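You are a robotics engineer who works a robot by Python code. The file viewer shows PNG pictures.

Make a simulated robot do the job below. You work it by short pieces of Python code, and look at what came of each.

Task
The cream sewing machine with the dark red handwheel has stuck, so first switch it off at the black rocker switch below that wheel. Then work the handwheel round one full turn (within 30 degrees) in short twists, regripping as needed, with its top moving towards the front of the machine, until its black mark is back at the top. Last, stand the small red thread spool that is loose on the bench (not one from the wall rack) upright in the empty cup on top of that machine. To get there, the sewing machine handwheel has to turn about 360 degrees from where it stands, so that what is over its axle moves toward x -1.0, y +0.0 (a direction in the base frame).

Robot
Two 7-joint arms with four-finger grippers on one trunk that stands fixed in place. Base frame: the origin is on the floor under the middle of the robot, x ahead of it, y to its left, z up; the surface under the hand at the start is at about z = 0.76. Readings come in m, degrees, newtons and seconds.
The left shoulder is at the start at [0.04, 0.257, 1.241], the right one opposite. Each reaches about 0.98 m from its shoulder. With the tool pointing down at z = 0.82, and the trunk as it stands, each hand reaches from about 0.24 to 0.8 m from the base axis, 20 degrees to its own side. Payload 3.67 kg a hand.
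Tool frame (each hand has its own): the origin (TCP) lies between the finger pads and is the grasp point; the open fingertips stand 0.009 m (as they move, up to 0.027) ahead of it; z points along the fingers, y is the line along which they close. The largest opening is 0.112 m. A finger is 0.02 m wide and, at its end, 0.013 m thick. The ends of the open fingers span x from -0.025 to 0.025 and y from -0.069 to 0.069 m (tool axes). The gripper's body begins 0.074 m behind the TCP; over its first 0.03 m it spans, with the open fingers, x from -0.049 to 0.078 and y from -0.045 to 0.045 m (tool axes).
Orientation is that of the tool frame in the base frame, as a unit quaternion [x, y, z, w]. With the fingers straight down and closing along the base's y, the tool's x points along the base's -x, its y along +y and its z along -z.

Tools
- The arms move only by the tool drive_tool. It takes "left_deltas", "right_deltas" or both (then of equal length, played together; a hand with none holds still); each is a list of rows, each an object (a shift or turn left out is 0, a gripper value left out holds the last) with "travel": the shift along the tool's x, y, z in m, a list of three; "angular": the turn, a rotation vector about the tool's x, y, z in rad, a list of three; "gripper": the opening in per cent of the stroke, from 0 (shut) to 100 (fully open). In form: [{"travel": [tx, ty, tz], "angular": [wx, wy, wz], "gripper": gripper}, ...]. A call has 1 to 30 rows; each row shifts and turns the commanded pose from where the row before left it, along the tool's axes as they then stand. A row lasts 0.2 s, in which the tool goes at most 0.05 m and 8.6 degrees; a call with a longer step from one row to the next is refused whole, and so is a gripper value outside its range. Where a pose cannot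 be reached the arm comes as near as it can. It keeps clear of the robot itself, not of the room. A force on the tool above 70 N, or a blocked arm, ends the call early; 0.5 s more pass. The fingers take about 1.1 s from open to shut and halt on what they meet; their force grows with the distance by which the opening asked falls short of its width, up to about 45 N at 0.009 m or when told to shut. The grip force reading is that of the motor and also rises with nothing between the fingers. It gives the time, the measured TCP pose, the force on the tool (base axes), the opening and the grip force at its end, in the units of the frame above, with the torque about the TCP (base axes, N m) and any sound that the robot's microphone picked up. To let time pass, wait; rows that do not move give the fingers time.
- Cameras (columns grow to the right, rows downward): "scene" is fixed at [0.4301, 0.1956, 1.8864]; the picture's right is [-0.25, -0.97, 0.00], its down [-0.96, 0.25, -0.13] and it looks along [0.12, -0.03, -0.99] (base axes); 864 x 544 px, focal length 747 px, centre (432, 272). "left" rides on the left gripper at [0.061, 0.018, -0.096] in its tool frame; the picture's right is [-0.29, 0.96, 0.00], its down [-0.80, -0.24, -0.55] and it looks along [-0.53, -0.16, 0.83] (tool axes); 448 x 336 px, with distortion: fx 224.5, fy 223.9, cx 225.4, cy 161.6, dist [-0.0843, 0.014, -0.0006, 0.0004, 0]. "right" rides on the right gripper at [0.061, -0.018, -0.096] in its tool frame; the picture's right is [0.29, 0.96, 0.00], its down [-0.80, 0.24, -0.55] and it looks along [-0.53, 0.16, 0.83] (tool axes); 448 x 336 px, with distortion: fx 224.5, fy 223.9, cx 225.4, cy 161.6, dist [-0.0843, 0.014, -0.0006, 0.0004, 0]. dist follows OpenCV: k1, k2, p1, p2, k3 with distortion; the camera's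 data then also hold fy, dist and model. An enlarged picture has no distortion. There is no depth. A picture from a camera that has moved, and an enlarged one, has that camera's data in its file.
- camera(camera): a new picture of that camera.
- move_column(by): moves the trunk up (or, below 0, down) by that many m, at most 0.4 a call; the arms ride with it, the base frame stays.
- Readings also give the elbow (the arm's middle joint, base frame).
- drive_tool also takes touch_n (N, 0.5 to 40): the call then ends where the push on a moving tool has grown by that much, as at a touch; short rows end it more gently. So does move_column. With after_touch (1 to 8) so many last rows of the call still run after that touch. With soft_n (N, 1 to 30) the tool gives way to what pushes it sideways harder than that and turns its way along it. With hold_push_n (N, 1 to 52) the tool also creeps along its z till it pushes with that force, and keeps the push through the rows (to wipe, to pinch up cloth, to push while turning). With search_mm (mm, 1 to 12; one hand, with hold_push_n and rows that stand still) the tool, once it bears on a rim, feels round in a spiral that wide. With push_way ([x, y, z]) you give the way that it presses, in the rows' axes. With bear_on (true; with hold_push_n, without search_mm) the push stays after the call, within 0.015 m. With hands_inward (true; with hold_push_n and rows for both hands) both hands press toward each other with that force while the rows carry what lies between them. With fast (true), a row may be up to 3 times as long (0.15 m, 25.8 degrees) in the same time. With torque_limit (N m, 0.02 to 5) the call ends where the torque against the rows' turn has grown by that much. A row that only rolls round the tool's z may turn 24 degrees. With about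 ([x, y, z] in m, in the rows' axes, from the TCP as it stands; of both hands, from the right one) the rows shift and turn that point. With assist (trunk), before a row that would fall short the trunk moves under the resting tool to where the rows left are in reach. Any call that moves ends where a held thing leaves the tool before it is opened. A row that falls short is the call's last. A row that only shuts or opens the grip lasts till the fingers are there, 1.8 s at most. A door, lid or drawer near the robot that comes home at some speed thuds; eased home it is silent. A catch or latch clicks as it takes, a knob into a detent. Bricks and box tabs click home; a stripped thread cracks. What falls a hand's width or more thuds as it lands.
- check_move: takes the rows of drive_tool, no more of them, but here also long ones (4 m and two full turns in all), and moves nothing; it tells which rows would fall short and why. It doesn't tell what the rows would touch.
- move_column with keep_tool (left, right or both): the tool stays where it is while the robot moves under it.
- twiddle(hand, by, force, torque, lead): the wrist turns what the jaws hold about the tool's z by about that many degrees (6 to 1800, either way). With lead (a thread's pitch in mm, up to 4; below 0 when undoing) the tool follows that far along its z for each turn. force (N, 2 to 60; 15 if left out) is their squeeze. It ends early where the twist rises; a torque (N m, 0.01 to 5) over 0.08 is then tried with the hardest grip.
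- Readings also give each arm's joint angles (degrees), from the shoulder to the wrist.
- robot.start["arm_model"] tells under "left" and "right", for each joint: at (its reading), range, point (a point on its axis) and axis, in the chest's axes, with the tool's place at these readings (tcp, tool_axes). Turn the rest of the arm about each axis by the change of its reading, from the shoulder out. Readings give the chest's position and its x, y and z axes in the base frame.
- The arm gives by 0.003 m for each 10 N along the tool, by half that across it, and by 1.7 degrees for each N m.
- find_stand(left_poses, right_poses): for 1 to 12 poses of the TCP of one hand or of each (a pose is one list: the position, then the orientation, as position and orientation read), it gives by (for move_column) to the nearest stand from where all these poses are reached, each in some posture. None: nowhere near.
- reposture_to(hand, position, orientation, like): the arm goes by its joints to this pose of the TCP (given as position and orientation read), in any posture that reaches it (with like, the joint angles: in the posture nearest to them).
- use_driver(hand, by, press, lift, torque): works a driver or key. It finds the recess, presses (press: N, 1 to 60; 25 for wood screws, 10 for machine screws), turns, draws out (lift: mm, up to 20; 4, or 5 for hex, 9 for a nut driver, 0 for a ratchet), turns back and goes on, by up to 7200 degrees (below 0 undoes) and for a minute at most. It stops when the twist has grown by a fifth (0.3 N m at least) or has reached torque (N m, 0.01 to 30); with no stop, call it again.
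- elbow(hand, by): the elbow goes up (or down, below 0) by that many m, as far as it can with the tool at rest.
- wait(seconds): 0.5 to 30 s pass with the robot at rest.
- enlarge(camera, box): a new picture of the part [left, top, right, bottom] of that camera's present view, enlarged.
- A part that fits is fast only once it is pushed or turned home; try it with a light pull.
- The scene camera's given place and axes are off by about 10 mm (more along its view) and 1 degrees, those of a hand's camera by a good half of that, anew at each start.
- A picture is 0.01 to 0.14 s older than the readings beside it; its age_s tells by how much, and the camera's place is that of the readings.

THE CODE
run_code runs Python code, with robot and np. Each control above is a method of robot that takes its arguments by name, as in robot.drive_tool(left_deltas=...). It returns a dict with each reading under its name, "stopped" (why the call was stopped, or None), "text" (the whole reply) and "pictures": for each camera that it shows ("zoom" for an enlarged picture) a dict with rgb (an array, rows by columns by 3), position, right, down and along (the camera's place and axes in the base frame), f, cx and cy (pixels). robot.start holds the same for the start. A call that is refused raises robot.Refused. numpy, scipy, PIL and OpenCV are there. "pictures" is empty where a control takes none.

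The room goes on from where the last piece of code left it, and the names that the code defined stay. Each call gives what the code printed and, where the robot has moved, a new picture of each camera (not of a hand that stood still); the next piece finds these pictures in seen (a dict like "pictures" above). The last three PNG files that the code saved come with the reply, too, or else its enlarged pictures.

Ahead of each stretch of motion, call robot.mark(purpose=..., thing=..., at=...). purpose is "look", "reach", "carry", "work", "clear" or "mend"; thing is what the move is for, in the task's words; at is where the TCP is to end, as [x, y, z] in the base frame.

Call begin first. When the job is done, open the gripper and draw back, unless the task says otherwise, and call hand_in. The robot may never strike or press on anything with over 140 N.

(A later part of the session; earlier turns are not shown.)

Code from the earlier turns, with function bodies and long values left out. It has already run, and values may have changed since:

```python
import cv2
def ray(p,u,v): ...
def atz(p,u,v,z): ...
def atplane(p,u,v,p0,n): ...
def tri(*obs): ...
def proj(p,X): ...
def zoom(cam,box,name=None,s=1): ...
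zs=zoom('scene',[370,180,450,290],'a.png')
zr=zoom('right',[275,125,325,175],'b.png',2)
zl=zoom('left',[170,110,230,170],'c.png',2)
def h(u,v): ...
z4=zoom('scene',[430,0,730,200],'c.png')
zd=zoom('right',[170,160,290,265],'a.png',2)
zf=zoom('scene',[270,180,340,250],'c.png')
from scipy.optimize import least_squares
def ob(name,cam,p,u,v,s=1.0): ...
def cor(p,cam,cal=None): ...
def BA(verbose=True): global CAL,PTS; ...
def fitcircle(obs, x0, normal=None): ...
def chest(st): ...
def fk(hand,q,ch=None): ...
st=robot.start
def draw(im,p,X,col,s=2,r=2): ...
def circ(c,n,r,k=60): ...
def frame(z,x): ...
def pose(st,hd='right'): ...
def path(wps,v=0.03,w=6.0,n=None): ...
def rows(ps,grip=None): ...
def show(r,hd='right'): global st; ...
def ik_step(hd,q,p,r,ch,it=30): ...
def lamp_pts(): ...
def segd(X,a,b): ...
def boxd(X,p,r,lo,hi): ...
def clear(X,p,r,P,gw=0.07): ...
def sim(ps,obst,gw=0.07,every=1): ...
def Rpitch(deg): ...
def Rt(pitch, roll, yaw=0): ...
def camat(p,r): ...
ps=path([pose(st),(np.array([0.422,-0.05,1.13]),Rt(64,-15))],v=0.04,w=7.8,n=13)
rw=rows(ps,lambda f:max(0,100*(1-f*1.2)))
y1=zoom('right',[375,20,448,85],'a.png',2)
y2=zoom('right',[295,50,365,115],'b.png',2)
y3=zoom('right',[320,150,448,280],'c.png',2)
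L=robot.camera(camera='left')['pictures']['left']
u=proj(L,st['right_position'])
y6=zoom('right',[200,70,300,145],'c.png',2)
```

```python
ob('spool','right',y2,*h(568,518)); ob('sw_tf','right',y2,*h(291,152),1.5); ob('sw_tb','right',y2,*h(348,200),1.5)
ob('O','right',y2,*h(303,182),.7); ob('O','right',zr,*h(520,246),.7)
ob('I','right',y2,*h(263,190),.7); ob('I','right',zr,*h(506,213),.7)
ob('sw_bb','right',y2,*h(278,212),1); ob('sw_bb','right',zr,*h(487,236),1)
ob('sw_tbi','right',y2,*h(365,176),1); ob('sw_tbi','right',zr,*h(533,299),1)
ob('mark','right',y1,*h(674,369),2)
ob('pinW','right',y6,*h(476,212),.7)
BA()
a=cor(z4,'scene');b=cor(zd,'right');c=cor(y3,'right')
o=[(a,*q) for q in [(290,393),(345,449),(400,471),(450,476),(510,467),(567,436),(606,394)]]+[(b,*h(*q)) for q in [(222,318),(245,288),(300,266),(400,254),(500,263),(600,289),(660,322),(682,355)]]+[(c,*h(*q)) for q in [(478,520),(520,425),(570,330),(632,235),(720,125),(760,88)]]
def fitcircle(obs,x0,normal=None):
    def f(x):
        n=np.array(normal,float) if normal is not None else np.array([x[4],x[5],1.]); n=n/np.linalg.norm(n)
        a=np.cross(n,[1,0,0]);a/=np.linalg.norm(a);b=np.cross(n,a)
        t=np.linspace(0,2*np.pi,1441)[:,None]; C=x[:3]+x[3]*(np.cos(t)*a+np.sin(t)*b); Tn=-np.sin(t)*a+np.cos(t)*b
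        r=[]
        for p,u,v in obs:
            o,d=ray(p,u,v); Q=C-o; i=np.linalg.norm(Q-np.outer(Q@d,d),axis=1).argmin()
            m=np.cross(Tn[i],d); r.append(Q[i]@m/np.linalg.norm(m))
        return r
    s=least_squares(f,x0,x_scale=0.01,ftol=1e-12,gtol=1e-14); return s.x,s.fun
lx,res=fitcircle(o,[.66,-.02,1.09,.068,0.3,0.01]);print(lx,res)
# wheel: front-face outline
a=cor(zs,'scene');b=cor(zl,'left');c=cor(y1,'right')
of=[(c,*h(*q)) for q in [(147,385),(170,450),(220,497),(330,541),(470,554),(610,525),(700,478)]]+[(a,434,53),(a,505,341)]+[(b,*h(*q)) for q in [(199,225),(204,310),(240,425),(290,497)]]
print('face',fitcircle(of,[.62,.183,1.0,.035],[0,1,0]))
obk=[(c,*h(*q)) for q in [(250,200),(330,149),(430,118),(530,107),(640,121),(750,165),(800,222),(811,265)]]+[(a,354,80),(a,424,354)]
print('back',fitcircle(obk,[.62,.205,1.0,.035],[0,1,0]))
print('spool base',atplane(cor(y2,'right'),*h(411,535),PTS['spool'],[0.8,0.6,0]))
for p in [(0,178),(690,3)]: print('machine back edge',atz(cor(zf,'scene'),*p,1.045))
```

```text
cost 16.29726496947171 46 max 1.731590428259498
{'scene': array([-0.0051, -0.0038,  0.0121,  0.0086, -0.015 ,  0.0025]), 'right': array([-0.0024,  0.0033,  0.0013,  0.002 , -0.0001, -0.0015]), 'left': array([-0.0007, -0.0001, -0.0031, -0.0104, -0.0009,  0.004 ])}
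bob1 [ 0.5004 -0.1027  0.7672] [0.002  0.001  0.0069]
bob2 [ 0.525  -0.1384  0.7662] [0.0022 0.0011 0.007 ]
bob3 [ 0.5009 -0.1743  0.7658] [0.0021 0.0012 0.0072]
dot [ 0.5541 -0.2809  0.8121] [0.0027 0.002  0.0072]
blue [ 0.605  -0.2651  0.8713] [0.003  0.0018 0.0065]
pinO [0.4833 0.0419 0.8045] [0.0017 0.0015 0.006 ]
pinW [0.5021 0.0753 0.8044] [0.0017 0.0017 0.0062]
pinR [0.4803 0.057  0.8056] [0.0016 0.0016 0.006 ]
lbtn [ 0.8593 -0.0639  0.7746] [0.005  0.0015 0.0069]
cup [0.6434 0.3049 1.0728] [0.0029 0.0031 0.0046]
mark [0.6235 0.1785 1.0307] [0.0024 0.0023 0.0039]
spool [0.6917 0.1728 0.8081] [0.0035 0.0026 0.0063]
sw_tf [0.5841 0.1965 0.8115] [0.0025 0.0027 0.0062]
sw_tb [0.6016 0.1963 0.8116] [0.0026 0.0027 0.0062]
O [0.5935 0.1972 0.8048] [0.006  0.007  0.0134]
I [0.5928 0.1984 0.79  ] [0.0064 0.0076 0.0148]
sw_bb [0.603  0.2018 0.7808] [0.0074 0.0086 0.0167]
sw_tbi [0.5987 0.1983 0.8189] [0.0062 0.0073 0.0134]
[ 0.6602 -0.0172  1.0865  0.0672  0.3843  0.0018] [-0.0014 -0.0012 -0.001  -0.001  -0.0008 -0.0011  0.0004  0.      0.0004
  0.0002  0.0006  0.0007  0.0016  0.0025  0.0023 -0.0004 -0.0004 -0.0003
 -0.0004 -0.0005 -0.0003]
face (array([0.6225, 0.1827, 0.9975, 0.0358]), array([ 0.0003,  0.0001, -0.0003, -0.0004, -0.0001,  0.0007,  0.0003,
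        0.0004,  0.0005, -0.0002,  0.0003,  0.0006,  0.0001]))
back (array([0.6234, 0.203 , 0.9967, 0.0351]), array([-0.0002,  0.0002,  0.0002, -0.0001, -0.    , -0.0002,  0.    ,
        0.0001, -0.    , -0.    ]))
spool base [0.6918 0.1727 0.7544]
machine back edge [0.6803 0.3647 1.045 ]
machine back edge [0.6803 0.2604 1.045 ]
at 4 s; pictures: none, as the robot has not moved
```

```python
LC=lx[:3];LN=np.array([lx[4],lx[5],1]);LN/=np.linalg.norm(LN);LAMP=lamp_pts()
PIN=np.array(circ([.5,.056,.809],[0,0,1],.023,20)+circ([.5,.056,.785],[0,0,1],.034,20))
ps=path([pose(st),(np.array([0.435,0.01,1.01]),Rt(48,52)),(np.array([0.485,0.07,0.915]),Rt(39,85)),(np.array([0.555,0.11,0.858]),Rt(37,90)),(np.array([0.581,0.145,0.82]),Rt(37,90))],v=0.035,w=7.6)
sim(ps,[LAMP,PIN],gw=0.03)
rw=rows(ps)
print(len(rw),max(np.degrees(np.linalg.norm(r['angular'])) for r in rw))
print(robot.check_move(right_deltas=rw)['text'])
```

```text
0 [ 0.419 -0.05   1.131] [ 97.  53. -84. 125. -72.  72. -33.] elb [ 0.28 -0.52  1.27] [('fing', np.float64(0.144)), ('fing', np.float64(0.306))]
1 [ 0.419 -0.049  1.128] [ 97.  53. -84. 125. -72.  72. -31.] elb [ 0.28 -0.52  1.27] [('fing', np.float64(0.145)), ('fing', np.float64(0.303))]
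2 [ 0.419 -0.048  1.123] [ 96.  53. -85. 125. -72.  70. -27.] elb [ 0.27 -0.52  1.27] [('fing', np.float64(0.147)), ('fing', np.float64(0.296))]
3 [ 0.42  -0.044  1.114] [ 95.  54. -85. 125. -72.  68. -22.] elb [ 0.27 -0.52  1.27] [('fing', np.float64(0.146)), ('fing', np.float64(0.286))]
4 [ 0.421 -0.04   1.104] [ 94.  54. -86. 126. -72.  66. -16.] elb [ 0.27 -0.52  1.26] [('fing', np.float64(0.143)), ('fing', np.float64(0.274))]
5 [ 0.422 -0.034  1.093] [ 93.  54. -88. 126. -73.  63. -10.] elb [ 0.27 -0.52  1.26] [('hand', np.float64(0.136)), ('fing', np.float64(0.261))]
6 [ 0.423 -0.028  1.081] [ 92.  54. -89. 126. -75.  60.  -4.] elb [ 0.27 -0.52  1.25] [('hand', np.float64(0.125)), ('fing', np.float64(0.247))]
7 [ 0.425 -0.022  1.068] [ 91.  54. -90. 126. -76.  57.   2.] elb [ 0.27 -0.52  1.25] [('hand', np.float64(0.116)), ('fing', np.float64(0.232))]
8 [ 0.427 -0.014  1.055] [ 90.  53. -91. 126. -77.  54.   8.] elb [ 0.28 -0.52  1.24] [('hand', np.float64(0.109)), ('fing', np.float64(0.217))]
9 [ 0.429 -0.007  1.04 ] [ 88.  52. -92. 125. -79.  51.  14.] elb [ 0.28 -0.52  1.23] [('hand', np.float64(0.105)), ('fing', np.float64(0.201))]
10 [0.432 0.001 1.026] [ 87.  52. -94. 124. -80.  48.  21.] elb [ 0.28 -0.51  1.23] [('cam', np.float64(0.094)), ('fing', np.float64(0.185))]
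11 [0.435 0.009 1.011] [ 85.  51. -95. 123. -81.  45.  27.] elb [ 0.29 -0.51  1.22] [('cam', np.float64(0.083)), ('fing', np.float64(0.169))]
12 [0.439 0.019 0.995] [ 83.  49. -96. 121. -81.  42.  33.] elb [ 0.29 -0.5   1.21] [('cam', np.float64(0.074)), ('fing', np.float64(0.151))]
13 [0.447 0.03  0.976] [ 81.  47. -97. 118. -81.  39.  38.] elb [ 0.3  -0.49  1.2 ] [('cam', np.float64(0.068)), ('fing', np.float64(0.13))]
14 [0.458 0.043 0.956] [ 79.  45. -97. 115. -80.  36.  42.] elb [ 0.31 -0.48  1.18] [('cam', np.float64(0.064)), ('fing', np.float64(0.108))]
15 [0.47  0.056 0.935] [ 76.  42. -97. 111. -79.  34.  44.] elb [ 0.31 -0.47  1.17] [('cam', np.float64(0.061)), ('fing', np.float64(0.086))]
16 [0.484 0.069 0.916] [ 73.  39. -97. 106. -76.  32.  44.] elb [ 0.32 -0.45  1.15] [('cam', np.float64(0.074)), ('fing', np.float64(0.066))]
17 [0.504 0.081 0.898] [ 71.  36. -96. 100. -73.  32.  42.] elb [ 0.33 -0.44  1.14] [('fore', np.float64(0.081)), ('fing', np.float64(0.048))]
18 [0.529 0.094 0.88 ] [ 68.  32. -94.  93. -70.  33.  38.] elb [ 0.33 -0.41  1.12] [('fore', np.float64(0.074)), ('fing', np.float64(0.035))]
19 [0.552 0.107 0.861] [ 66.  27. -92.  85. -67.  34.  33.] elb [ 0.34 -0.39  1.11] [('fore', np.float64(0.076)), ('fing', np.float64(0.034))]
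20 [0.568 0.125 0.841] [ 64.  23. -91.  78. -66.  35.  29.] elb [ 0.34 -0.36  1.09] [('fore', np.float64(0.087)), ('fing', np.float64(0.038))]
21 [0.577 0.138 0.827] [ 62.  19. -90.  73. -65.  36.  27.] elb [ 0.34 -0.34  1.08] [('fore', np.float64(0.095)), ('hand', np.float64(0.027))]
22 [0.581 0.145 0.82 ] [ 62.  17. -90.  70. -64.  36.  25.] elb [ 0.34 -0.33  1.08] [('fore', np.float64(0.099)), ('hand', np.float64(0.02))]
22 7.908237534419696
every row is in reach
at 4 s; pictures: scene
```

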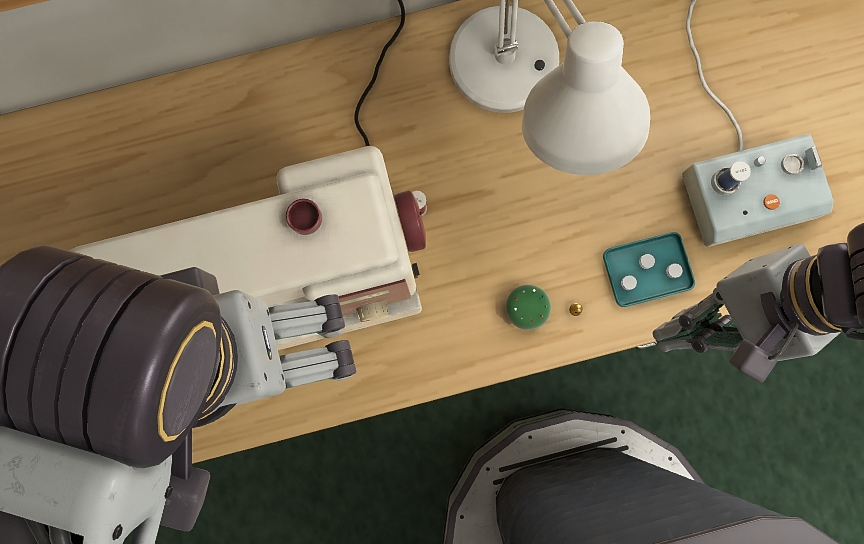

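```python
robot.mark(purpose='reach',thing='black rocker switch',at=[0.581,0.145,0.82])
show(robot.drive_tool(right_deltas=rw))
x1=zoom('right',[190,20,310,110],'a.png',2)
x2=zoom('scene',[390,210,560,340],'b.png')
x3=zoom('left',[130,70,210,135],'c.png',2)
```

```text
t 8.7 stopped None
  right_position [0.5822, 0.1462, 0.8196]
  right_orientation [0.895, -0.002, 0.001, -0.446]
  right_force [-0.4, -0.1, 0.6]
  right_moment [0.03, -0.01, 0.03]
  right_grip_width 0.0
  right_grasp_force 37.2
  right_joint angles [62.0, 18.1, -89.8, 71.6, -65.4, 35.7, 26.7]
  right_elbow [0.3414, -0.3328, 1.0786]
  right joints allow a turn about the tool's z of [210.0, -200.0]
  chest position [0.0052, 0.0026, 1.2395]
at 9 s; pictures: scene, right, a.png, b.png, c.png
```

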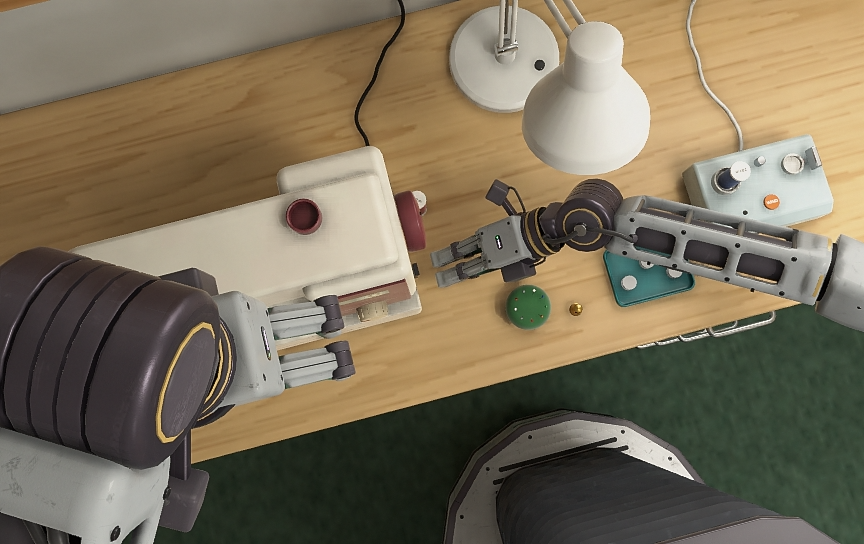

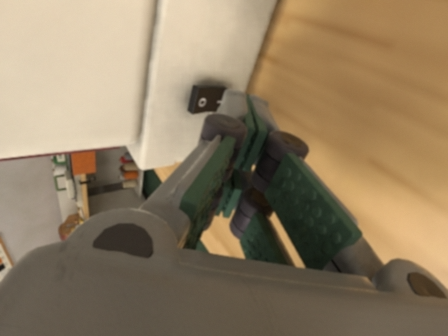

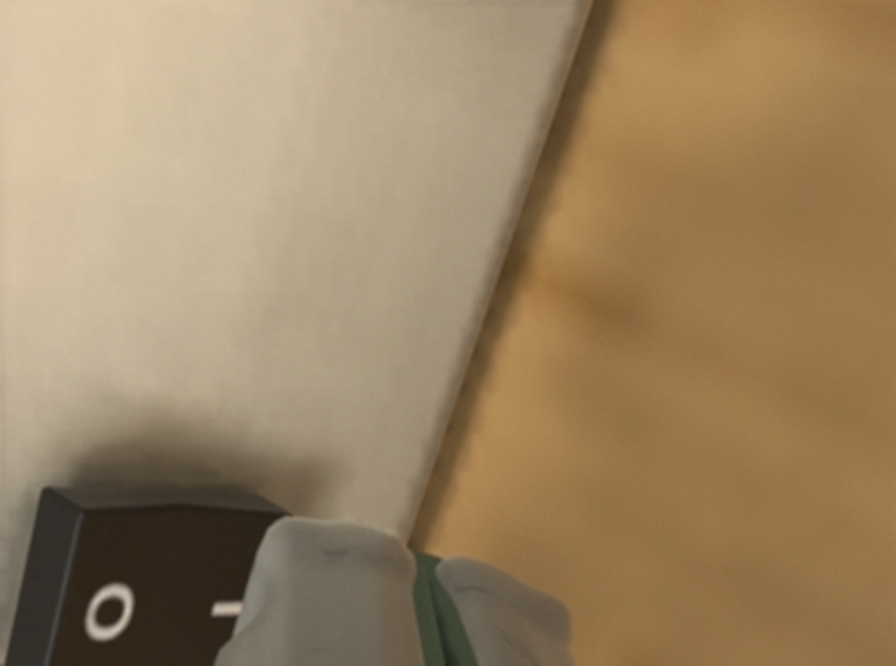

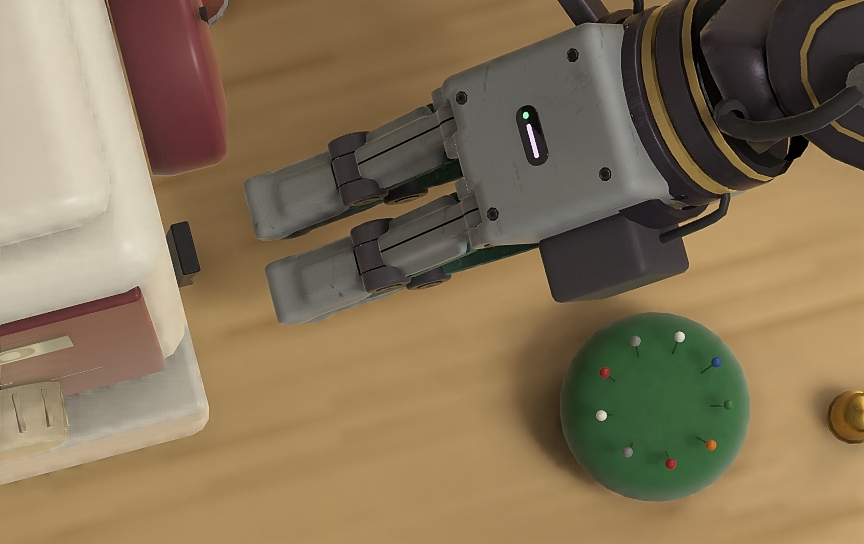

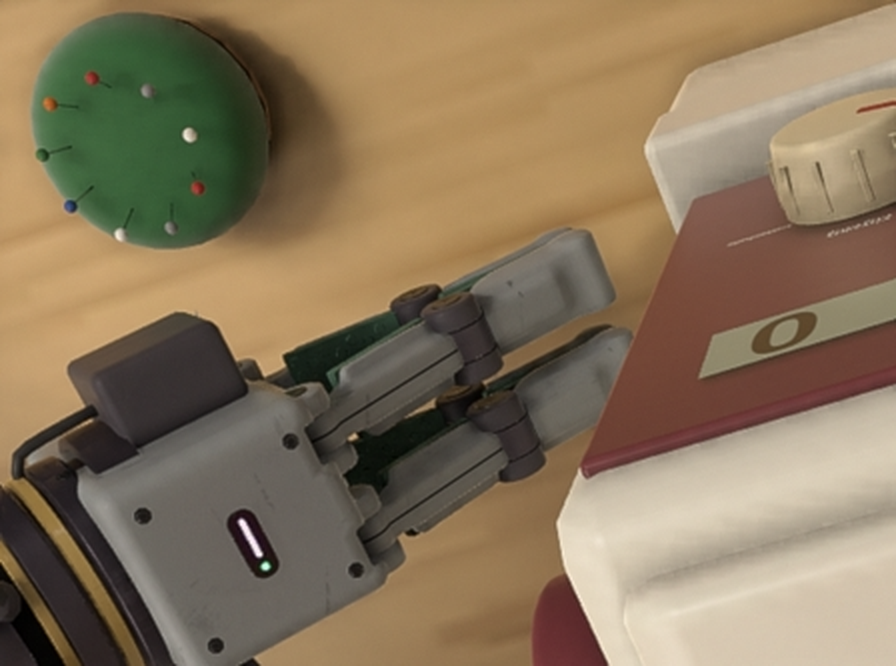

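```python
S2=dict(seen); st2=st
x4=zoom('right',[175,70,250,126],'a.png',2)
x5=zoom('left',[310,40,385,96],'b.png',2)
```

```text
at 9 s; pictures: a.png, b.png
```

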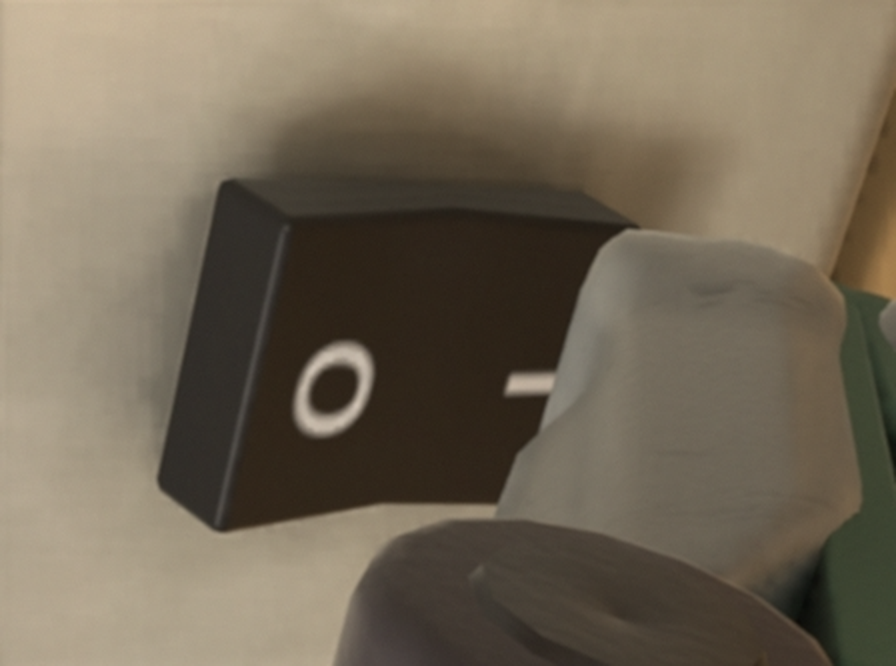

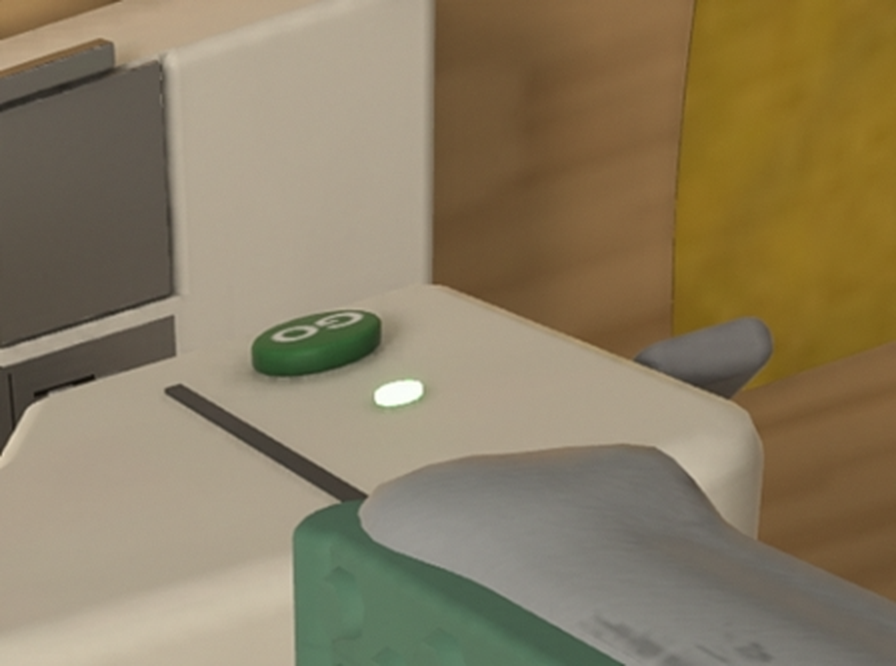

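```python
ob('O','right',x4,*h(334,388),2); ob('sw_tb','right',x4,*h(290,221),2); ob('sw_tf','right',x4,*h(221,531),2); ob('sw_tbi','right',x4,*h(224,179),2)
BA()
c=cor(x4,'right');p,r=pose(st)
print('valley',atplane(c,*h(455,208),PTS['sw_tb'],[1,0,0]))
X=atplane(c,*h(622,231),p+r.apply([.024,0,0]),r.apply([1,0,0]));print('tip corner',X,r.inv().apply(X-p),X-p)
X=atplane(c,*h(800,260),p+r.apply([.024,0,0]),r.apply([1,0,0]));print('tip inner',X,r.inv().apply(X-p),X-p)
s=cor(x2,'scene')
for q in [(245,180),(257,238),(265,266),(279,322)]: print(atz(s,*q,0.812))
```

```text
cost 18.60730664106364 54 max 1.7787279689736843
{'scene': array([-0.0051, -0.003 ,  0.0152,  0.0086, -0.0133,  0.0027]), 'right': array([-0.004 ,  0.0026,  0.0008,  0.0013,  0.0025, -0.0002]), 'left': array([-0.0022, -0.0006, -0.0022, -0.0107, -0.0025,  0.0037])}
bob1 [ 0.4991 -0.1027  0.7707] [0.001  0.0009 0.0029]
bob2 [ 0.5235 -0.1381  0.7698] [0.0011 0.001  0.003 ]
bob3 [ 0.4995 -0.1738  0.7694] [0.0012 0.0011 0.0031]
dot [ 0.5524 -0.2797  0.8157] [0.0015 0.0016 0.0033]
blue [ 0.6031 -0.2643  0.8741] [0.0016 0.0015 0.0029]
pinO [0.4822 0.0412 0.8075] [0.0008 0.0009 0.0025]
pinW [0.5009 0.0746 0.8078] [0.0008 0.0009 0.0022]
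pinR [0.4792 0.0563 0.8087] [0.0008 0.0009 0.0024]
lbtn [ 0.8558 -0.064   0.7785] [0.0022 0.0013 0.0027]
cup [0.6415 0.303  1.074 ] [0.0019 0.0016 0.0036]
mark [0.6215 0.1774 1.0325] [0.001  0.0013 0.0019]
spool [0.6892 0.1712 0.8121] [0.0017 0.0014 0.0026]
sw_tf [0.582  0.1946 0.8156] [0.0009 0.001  0.0017]
sw_tb [0.5998 0.1948 0.8156] [0.001  0.0011 0.0017]
O [0.5908 0.1945 0.8105] [0.0009 0.001  0.0016]
I [0.591  0.1968 0.7941] [0.0051 0.0063 0.0117]
sw_bb [0.6008 0.1998 0.7857] [0.0062 0.0074 0.0137]
sw_tbi [0.5998 0.2003 0.8164] [0.001  0.0011 0.0017]
valley [0.5998 0.1992 0.8017]
tip corner [0.6063 0.1788 0.8072] [ 0.024  -0.0098  0.0335] [ 0.0241  0.0326 -0.0124]
tip inner [0.6063 0.1767 0.7966] [ 0.024  -0.      0.0383] [ 0.0241  0.0305 -0.023 ]
[0.6092 0.1722 0.812 ]
[0.5887 0.1733 0.812 ]
[0.5786 0.173  0.812 ]
[0.5588 0.1732 0.812 ]
at 9 s; pictures: none, as the robot has not moved
```

```python
robot.mark(purpose='work',thing='black rocker switch (O side)',at=[0.579,0.172,0.817])
p,r=pose(st);Rs=Rt(37,90)
ps=[(p,r),(np.array([.5805,.151,.818]),Rs),(np.array([.579,.156,.817]),Rs),(np.array([.579,.161,.817]),Rs),(np.array([.579,.164,.817]),Rs)]+[(np.array([.579,y,.817]),Rs) for y in np.arange(.1655,.1761,.0015)]
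ps+=[(ps[-1][0]+[0,-.008,.001],Rs),(ps[-1][0]+[0,-.025,.006],Rs)]
r_=robot.drive_tool(right_deltas=rows(ps),touch_n=9,after_touch=2);show(r_);print(r_['text'])
x6=zoom('right',[165,60,260,131],'a.png',2)
x7=zoom('left',[170,30,380,130],'b.png',2)
```

```text
t 12.5 stopped None
  right_position [0.5802, 0.1448, 0.8246]
  right_orientation [0.895, 0.0, 0.001, -0.446]
  right_force [0.5, 0.5, -1.3]
  right_moment [0.01, 0.03, 0.03]
  right_grip_width 0.0
  right_grasp_force 36.7
  right_joint angles [62.3, 18.5, -89.9, 72.5, -65.7, 35.8, 27.2]
  right_elbow [0.3459, -0.3372, 1.0796]
  right joints allow a turn about the tool's z of [210.0, -200.0]
  chest position [0.0055, 0.0002, 1.2412]
  heard click
t: 12.5
left_position: [0.4739, 0.3269, 1.351]
left_orientation: [-0.001, 1.0, -0.001, -0.002]
left_force: [0.1, 0.2, -0.5]
left_moment: [0.0, 0.0, -0.03]
left_grip_width: 0.1122
left_grasp_force: 0.0
left_joint angles: [-13.0, 132.4, 37.9, 96.7, 134.0, -100.5, 30.4]
left_elbow: [0.1214, 0.5009, 1.4809]
right_position: [0.5802, 0.1448, 0.8246]
right_orientation: [0.895, 0.0, 0.001, -0.446]
right_force: [0.5, 0.5, -1.3]
right_moment: [0.01, 0.03, 0.03]
right_grip_width: 0.0
right_grasp_force: 36.7
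right_joint angles: [62.3, 18.5, -89.9, 72.5, -65.7, 35.8, 27.2]
right_elbow: [0.3459, -0.3372, 1.0796]
right joints allow a turn about the tool's z of: [210.0, -200.0]
a touch in row 12; it went on from row 13
trunk travel left (down, up): [-0.362, 0.152]
chest position: [0.0055, 0.0002, 1.2412]
chest axes: [[1.0, 0.0002, -0.0042], [-0.0002, 1.0, -0.0007], [0.0042, 0.0007, 1.0]]
heard: click
at 12 s; pictures: scene, right, a.png, b.png
```

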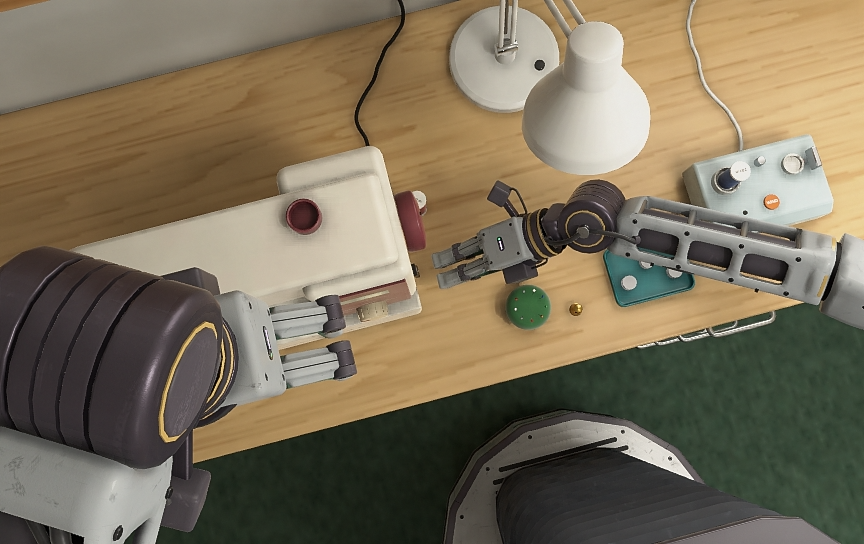

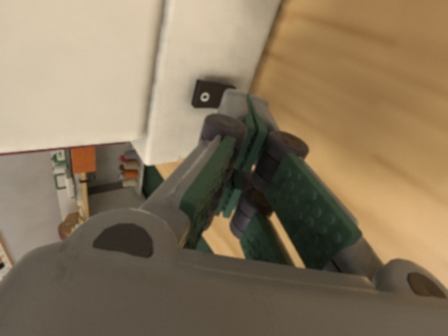

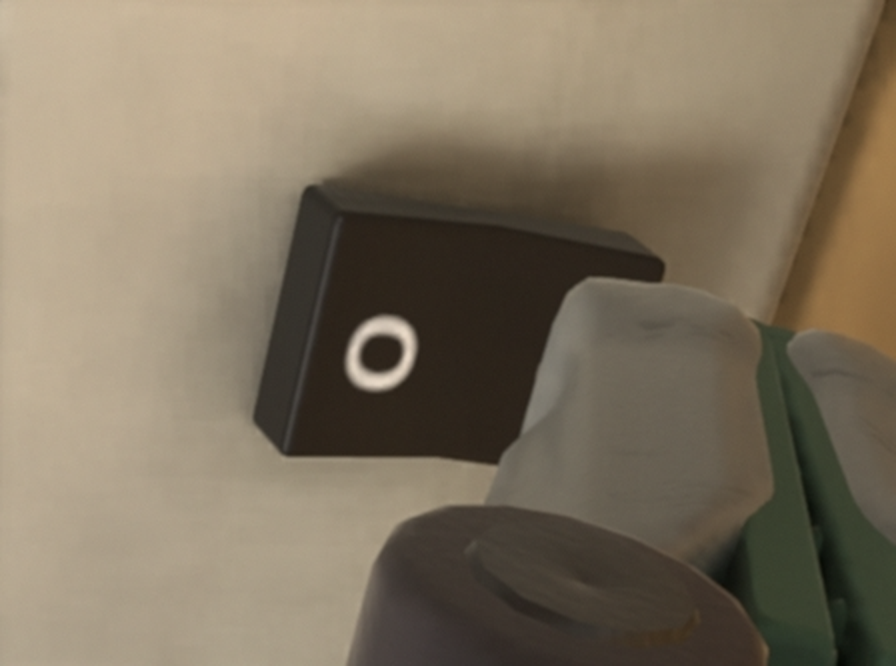

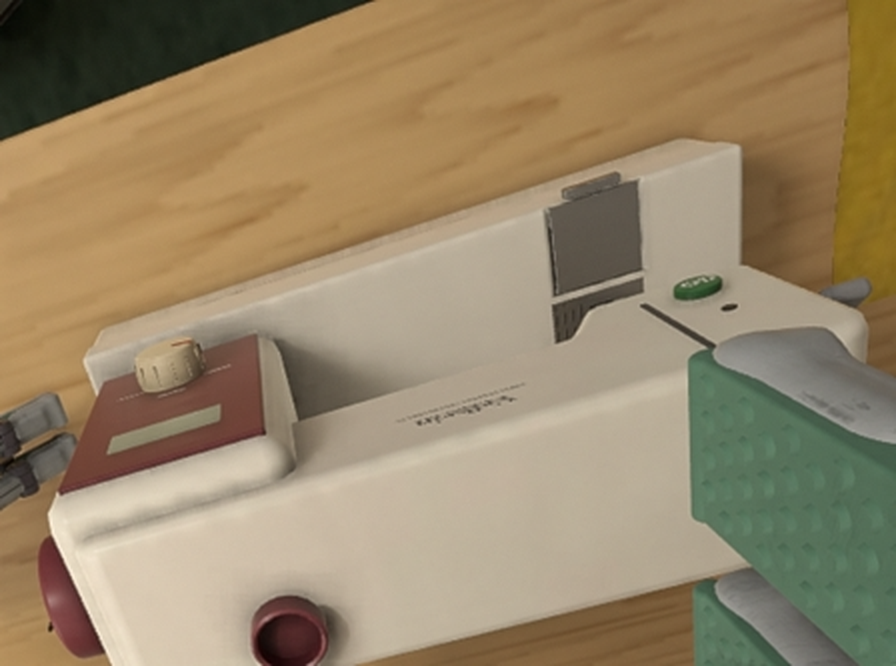

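```python
def refit():
    global LC,LN,LAMP,WF,WB
    a=cor(z4,'scene');b=cor(zd,'right');c=cor(y3,'right')
    o=[(a,*q) for q in [(290,393),(345,449),(400,471),(450,476),(510,467),(567,436),(606,394)]]+[(b,*h(*q)) for q in [(222,318),(245,288),(300,266),(400,254),(500,263),(600,289)]]+[(c,*h(*q)) for q in [(478,520),(520,425),(570,330),(632,235),(720,125),(760,88)]]
    lx,res=fitcircle(o,[.66,-.02,1.09,.068,0.3,0.01]);print('lamp',lx,abs(res).max())
    LC=lx[:3];LN=np.array([lx[4],lx[5],1]);LN/=np.linalg.norm(LN);LAMP=lamp_pts()
    a=cor(zs,'scene');b=cor(zl,'left');c=cor(y1,'right')
    of=[(c,*h(*q)) for q in [(147,385),(170,450),(220,497),(330,541),(470,554),(610,525),(700,478)]]+[(a,434,53),(a,505,341)]+[(b,*h(*q)) for q in [(199,225),(204,310),(240,425),(290,497)]]
    WF=fitcircle(of,[.62,.183,1.0,.035],[0,1,0])[0]
    obk=[(c,*h(*q)) for q in [(250,200),(330,149),(430,118),(530,107),(640,121),(750,165),(800,222),(811,265)]]+[(a,354,80),(a,424,354)]
    WB=fitcircle(obk,[.62,.205,1.0,.035],[0,1,0])[0];print(WF,WB)
refit()
p,r=pose(st);c=cor(seen['right'],'right')
def tl(u,v,x=.025): return r.inv().apply(atplane(c,u,v,p+r.apply([x,0,0]),r.apply([1,0,0]))-p)
for x in (.025,.027):
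  print('pivot',tl(123,240,x),tl(428,287,x),'knuckle shut',tl(224,123,x),tl(288,141,x),'open',tl(24,91,x),tl(436,198,x))
for q in [(330,5),(440,430)]: print('side face',atz(cor(zs,'scene'),*q,1.0))
WC=(WF[:3]+WB[:3])/2
ps=path([pose(st),(np.array([0.595,0.122,0.88]),Rt(20,112)),(np.array([0.613,0.125,0.965]),Rt(4,148)),(np.array([WC[0],0.15,WC[2]]),Rt(0,165))],v=0.03,w=7)
sim(ps,[LAMP,PIN,np.array(circ([WC[0],.179,WC[2]],[0,1,0],.036))])
gf=lambda f:min(88,max(0,(f-0.25)/0.55*88))
rw=rows(ps,gf)
print(len(rw),max(np.degrees(np.linalg.norm(r['angular'])) for r in rw))
print(robot.check_move(right_deltas=rw)['text'])
```

```text
lamp [ 0.6589 -0.0186  1.0869  0.0667  0.3871  0.0057] 0.0013307596630285432
[0.6206 0.1815 0.9995 0.0355] [0.6212 0.2017 0.9988 0.0349]
pivot [ 0.025  -0.0276 -0.0744] [ 0.025   0.0355 -0.0744] knuckle shut [ 0.025  -0.0111 -0.0188] [ 0.025   0.0151 -0.0189] open [ 0.025  -0.0723 -0.0339] [ 0.025   0.0811 -0.0326]
pivot [ 0.027  -0.0272 -0.0758] [ 0.027   0.0321 -0.0757] knuckle shut [ 0.027  -0.0117 -0.0236] [ 0.027   0.0129 -0.0236] open [ 0.027  -0.0692 -0.0377] [ 0.027   0.0749 -0.0365]
side face [0.6756 0.2028 1.    ]
side face [0.5679 0.2025 1.    ]
0 [0.58  0.145 0.825] [ 62.  18. -90.  71. -65.  36.  26.] elb [ 0.34 -0.33  1.08] [('fore', np.float64(0.096)), ('hand', np.float64(0.024)), ('fing', np.float64(0.062))]
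1 [0.581 0.142 0.829] [ 61.  18. -88.  71. -64.  37.  26.] elb [ 0.34 -0.34  1.08] [('fore', np.float64(0.096)), ('fing', np.float64(0.025)), ('fing', np.float64(0.062))]
2 [0.584 0.137 0.837] [ 60.  19. -86.  71. -61.  38.  26.] elb [ 0.34 -0.34  1.07] [('fore', np.float64(0.096)), ('fing', np.float64(0.025)), ('fing', np.float64(0.061))]
3 [0.587 0.13  0.85 ] [ 58.  21. -83.  71. -57.  39.  26.] elb [ 0.33 -0.35  1.07] [('fore', np.float64(0.096)), ('fing', np.float64(0.029)), ('fing', np.float64(0.056))]
4 [0.591 0.125 0.863] [ 56.  22. -80.  72. -53.  39.  26.] elb [ 0.33 -0.36  1.06] [('fore', np.float64(0.097)), ('fing', np.float64(0.03)), ('fing', np.float64(0.046))]
5 [0.594 0.122 0.876] [ 55.  22. -78.  72. -49.  40.  27.] elb [ 0.32 -0.36  1.05] [('fore', np.float64(0.096)), ('fing', np.float64(0.036)), ('fing', np.float64(0.032))]
6 [0.597 0.122 0.89 ] [ 54.  22. -76.  72. -46.  41.  29.] elb [ 0.32 -0.36  1.05] [('fore', np.float64(0.094)), ('fing', np.float64(0.048)), ('fing', np.float64(0.016))]
7 [0.6   0.122 0.904] [ 53.  22. -74.  71. -43.  42.  32.] elb [ 0.32 -0.36  1.05] [('fore', np.float64(0.091)), ('fing', np.float64(0.062)), ('fing', np.float64(0.013))]
8 [0.603 0.123 0.918] [ 53.  22. -73.  71. -40.  42.  36.] elb [ 0.31 -0.36  1.04] [('fore', np.float64(0.087)), ('fing', np.float64(0.074)), ('fing', np.float64(0.018))]
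9 [0.606 0.123 0.933] [ 53.  22. -72.  71. -37.  43.  40.] elb [ 0.31 -0.36  1.05] [('fing', np.float64(0.079)), ('fing', np.float64(0.083)), ('fing', np.float64(0.021))]
10 [0.609 0.124 0.947] [ 53.  22. -71.  71. -34.  44.  45.] elb [ 0.32 -0.36  1.05] [('fing', np.float64(0.068)), ('fing', np.float64(0.094)), ('fing', np.float64(0.022))]
11 [0.612 0.125 0.961] [ 53.  22. -71.  71. -32.  44.  50.] elb [ 0.32 -0.36  1.05] [('fing', np.float64(0.058)), ('fing', np.float64(0.107)), ('fing', np.float64(0.023))]
12 [0.615 0.128 0.974] [ 54.  21. -71.  71. -29.  44.  55.] elb [ 0.32 -0.36  1.05] [('hand', np.float64(0.047)), ('fing', np.float64(0.121)), ('fing', np.float64(0.022))]
13 [0.618 0.138 0.987] [ 55.  20. -72.  70. -27.  44.  60.] elb [ 0.33 -0.35  1.06] [('hand', np.float64(0.035)), ('fing', np.float64(0.137)), ('fing', np.float64(0.013))]
14 [0.62  0.146 0.995] [ 56.  19. -72.  69. -26.  44.  64.] elb [ 0.33 -0.34  1.06] [('hand', np.float64(0.027)), ('hand', np.float64(0.147)), ('fing', np.float64(0.006))]
15 [0.621 0.15  0.999] [ 56.  19. -72.  69. -25.  43.  66.] elb [ 0.33 -0.34  1.06] [('hand', np.float64(0.024)), ('cam', np.float64(0.15)), ('fing', np.float64(0.002))]
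15 6.588636546349626
every row is in reach
at 12 s; pictures: scene
```

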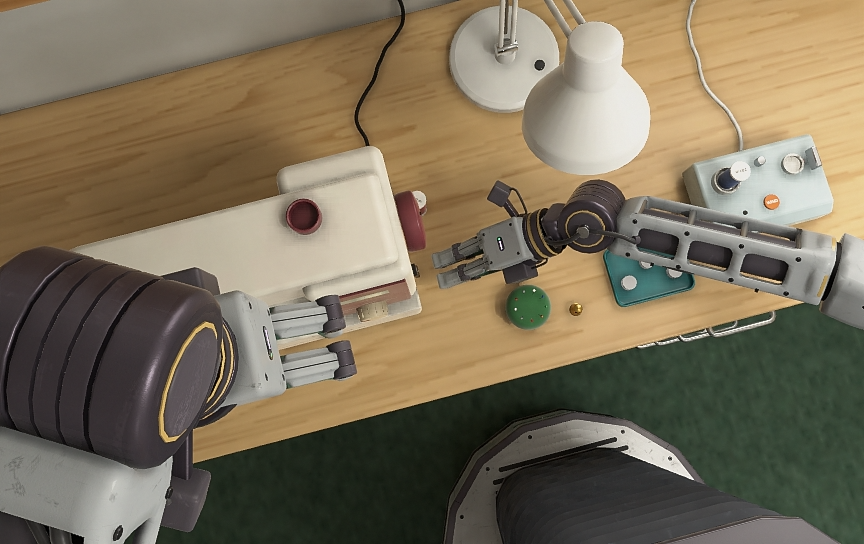

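```python
robot.mark(purpose='reach',thing='dark red handwheel',at=[float(WC[0]),0.174,float(WC[2])])
show(robot.drive_tool(right_deltas=rw))
w1=zoom('right',[150,10,340,160],'a.png',2)
w2=zoom('scene',[380,130,640,290],'b.png')
w3=zoom('left',[60,100,220,210],'c.png',2)
```

```text
t 15.9 stopped None
  right_position [0.6219, 0.1501, 0.9985]
  right_orientation [-0.559, 0.432, 0.431, 0.561]
  right_force [0.3, 0.1, 0.1]
  right_moment [-0.02, 0.02, -0.01]
  right_grip_width 0.0981
  right_grasp_force 0.1
  right_joint angles [56.1, 19.8, -72.0, 70.7, -25.1, 42.7, 66.4]
  right_elbow [0.3283, -0.3479, 1.0584]
  right joints allow a turn about the tool's z of [140.0, -250.0]
  chest position [0.0056, 0.0006, 1.2411]
at 16 s; pictures: scene, right, a.png, b.png, c.png
```

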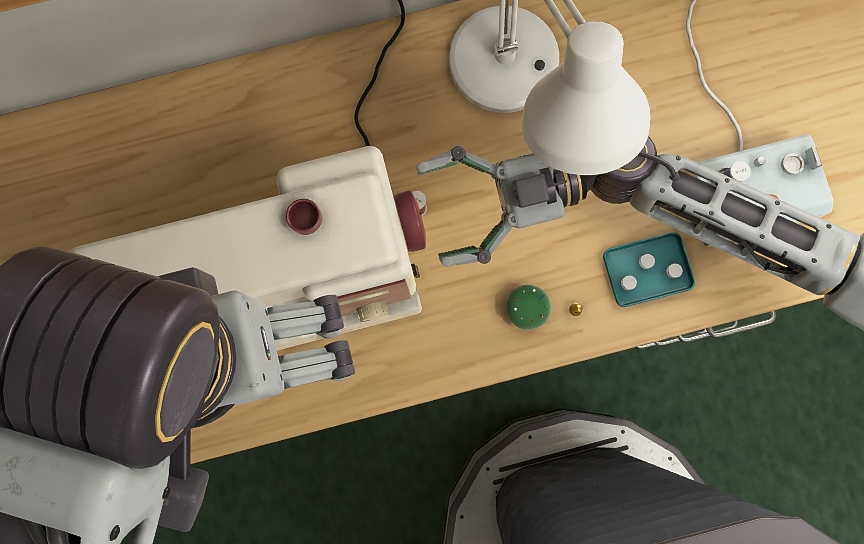

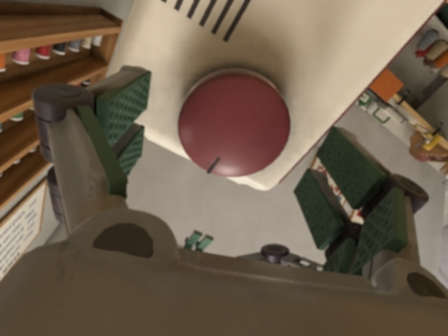

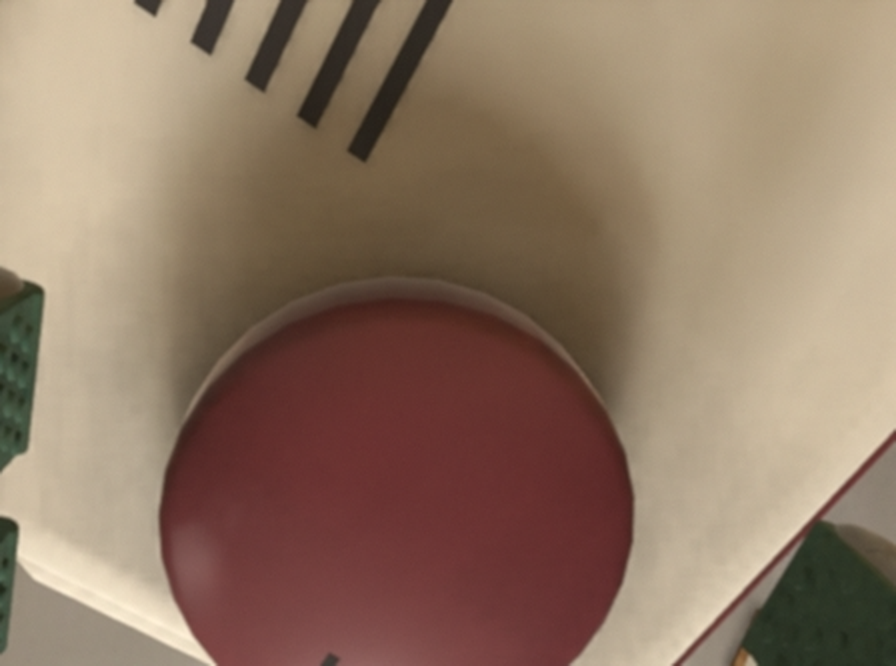

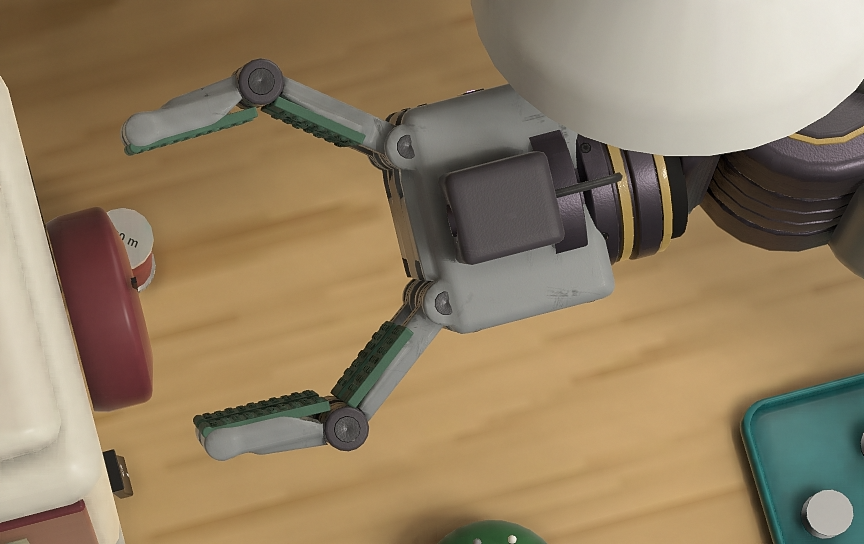

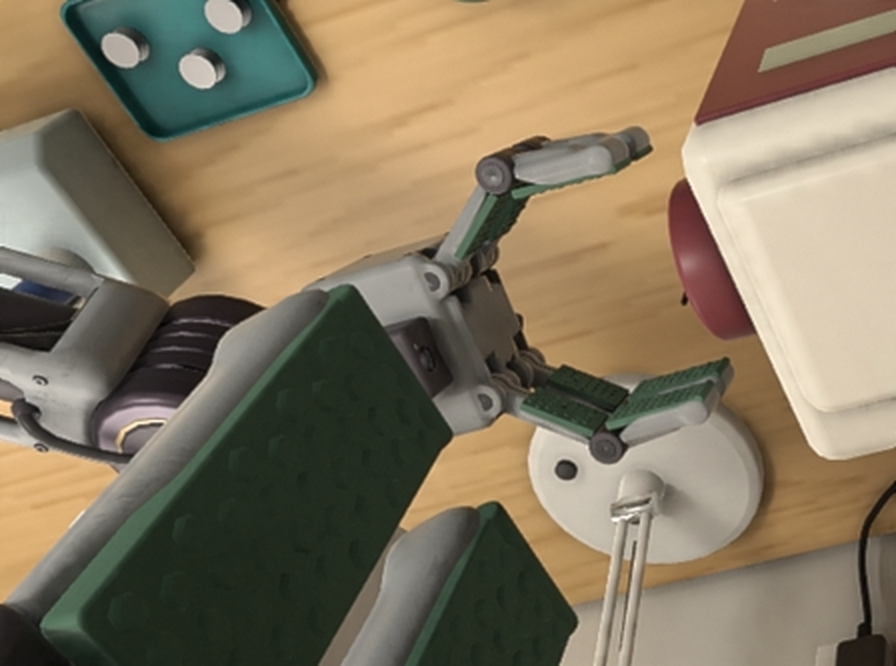

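```python
S3=dict(seen);st3=st
w4=zoom('right',[150,25,330,185],'a.png',2)
def wheelpts(p):
    a=p['rgb'].astype(float); m=((a[...,0]>1.55*a[...,1])&(a[...,0]>35)).astype(np.uint8)
    m=cv2.morphologyEx(m,cv2.MORPH_OPEN,np.ones((3,3),np.uint8))
    cs,_=cv2.findContours(m,cv2.RETR_EXTERNAL,cv2.CHAIN_APPROX_NONE); c=max(cs,key=cv2.contourArea)
    return cv2.convexHull(c)[:,0,:]
def fit2(P):
    A=np.c_[2*P,np.ones(len(P))];s=np.linalg.lstsq(A,(P**2).sum(1),rcond=None)[0];return s[:2],np.sqrt(s[2]+s[:2]@s[:2])
c=cor(w4,'right')
for y in (.180,.182,.184):
    P=np.array([atplane(c,u,v,[0,y,0],[0,1,0]) for u,v in wheelpts(w4)])[:,[0,2]];print(y,fit2(P))
p,r=pose(st)
for a,b in [((261,81),(607,447)),((346,429),(495,174)),((404,146),(486,402)),((442,302),(432,280))]:
    X,e=tri((cor(w2,'scene'),*a),(cor(w3,'left'),*h(*b)));print(r.inv().apply(X-p),e)
for q in [(125,150),(198,428)]:
    print(r.inv().apply(atplane(cor(w2,'scene'),*q,p+r.apply([-.025,0,0]),r.apply([1,0,0]))-p))
```

```text
0.18 (array([0.6203, 0.9984]), np.float64(0.035233019805592854))
0.182 (array([0.6197, 0.9992]), np.float64(0.03578318171566066))
0.184 (array([0.6191, 1.    ]), np.float64(0.03633334362575429))
[-0.0221 -0.0644 -0.0325] [0.00025894009450345046, 0.00025894009450344666]
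[-0.0228  0.0607 -0.0328] [0.00037635633449177727, 0.0003763563344917915]
[-0.0246 -0.0305 -0.0756] [8.207317379282103e-05, 8.207317379291215e-05]
[-0.0237  0.026  -0.0763] [0.00027504641182950565, 0.0002750464118296005]
[-0.025  -0.0524  0.0191]
[-0.025   0.0476  0.0177]
at 16 s; pictures: a.png
```

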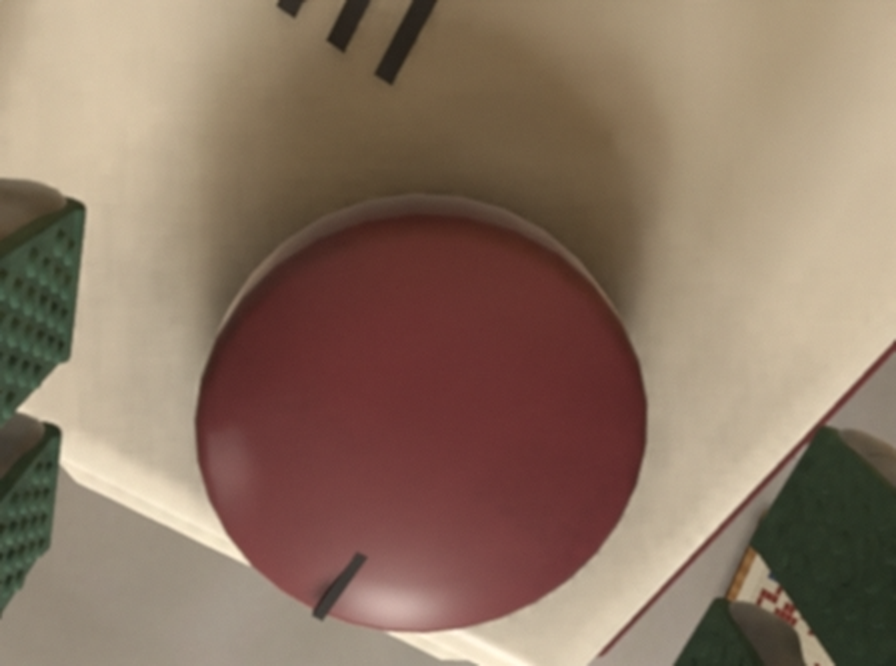

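```python
G=np.array([0.6205,0.174,0.999])
robot.mark(purpose='reach',thing='dark red handwheel',at=G.tolist())
ps=path([pose(st),(G,Rt(0,165))],n=4)
rw=rows(ps,lambda f:88-12*f)+[{'gripper':55}]
show(robot.drive_tool(right_deltas=rw))
w5=zoom('scene',[370,160,530,280],'a.png')
```

```text
t 18.0 stopped None
  right_position [0.6216, 0.1736, 0.9973]
  right_orientation [0.562, -0.431, -0.431, -0.56]
  right_force [2.6, 2.3, -0.2]
  right_moment [0.2, 0.01, -0.76]
  right_grip_width 0.0696
  right_grasp_force 36.0
  right_joint angles [56.6, 16.9, -72.6, 68.9, -25.5, 41.7, 66.4]
  right_elbow [0.3325, -0.3309, 1.0591]
  right joints allow a turn about the tool's z of [140.0, -250.0]
  chest position [0.0061, 0.0015, 1.2392]
at 18 s; pictures: scene, right, a.png
```

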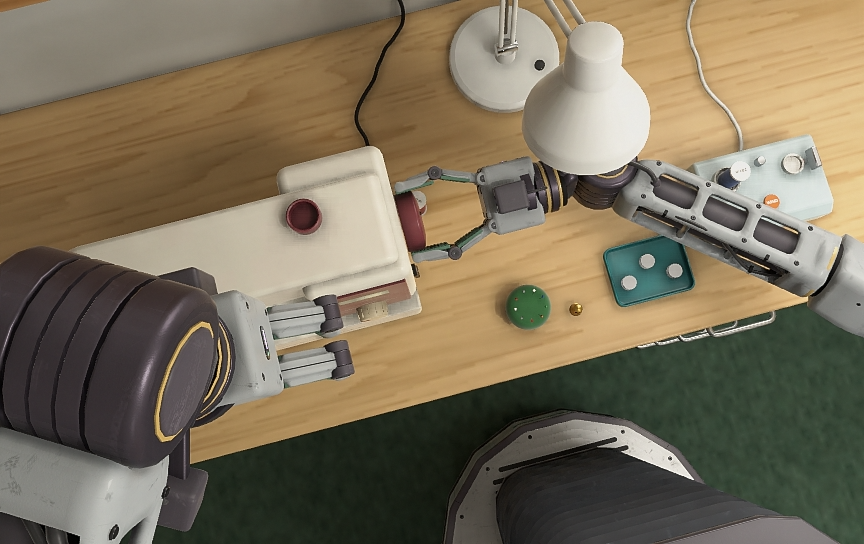

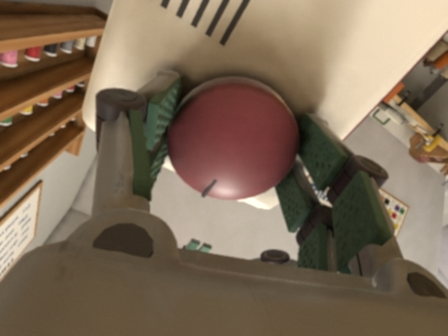

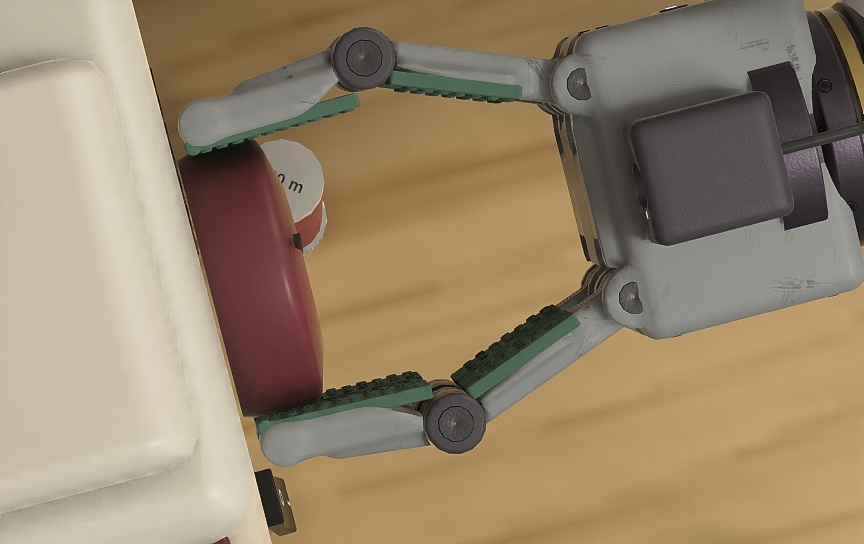

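```python
robot.mark(purpose='work',thing='dark red handwheel, twist 1 of 4',at=G.tolist())
def roll(deg,prof=(1,2,3,3,3,3,2,1)):
    w=np.array(prof,float);return [{'angular':[0,0,float(np.radians(deg)*a/w.sum())]} for a in w]
show(robot.drive_tool(right_deltas=roll(-90),torque_limit=1.5))
w6=zoom('right',[150,55,330,215],'a.png',2)
w7=zoom('scene',[370,130,590,280],'b.png')
```

```text
t 20.1 stopped None
  right_position [0.6226, 0.1736, 1.0004]
  right_orientation [-0.701, -0.091, -0.092, 0.702]
  right_force [5.8, -2.0, 4.2]
  right_moment [0.93, -0.01, 0.15]
  right_grip_width 0.0696
  right_grasp_force 35.7
  right_joint angles [47.8, 12.8, -57.3, 68.8, -46.1, 46.6, -13.9]
  right_elbow [0.3112, -0.3085, 1.0159]
  right joints allow a turn about the tool's z of [230.0, -160.0]
  chest position [0.0062, 0.0015, 1.2393]
at 20 s; pictures: scene, right, a.png, b.png
```

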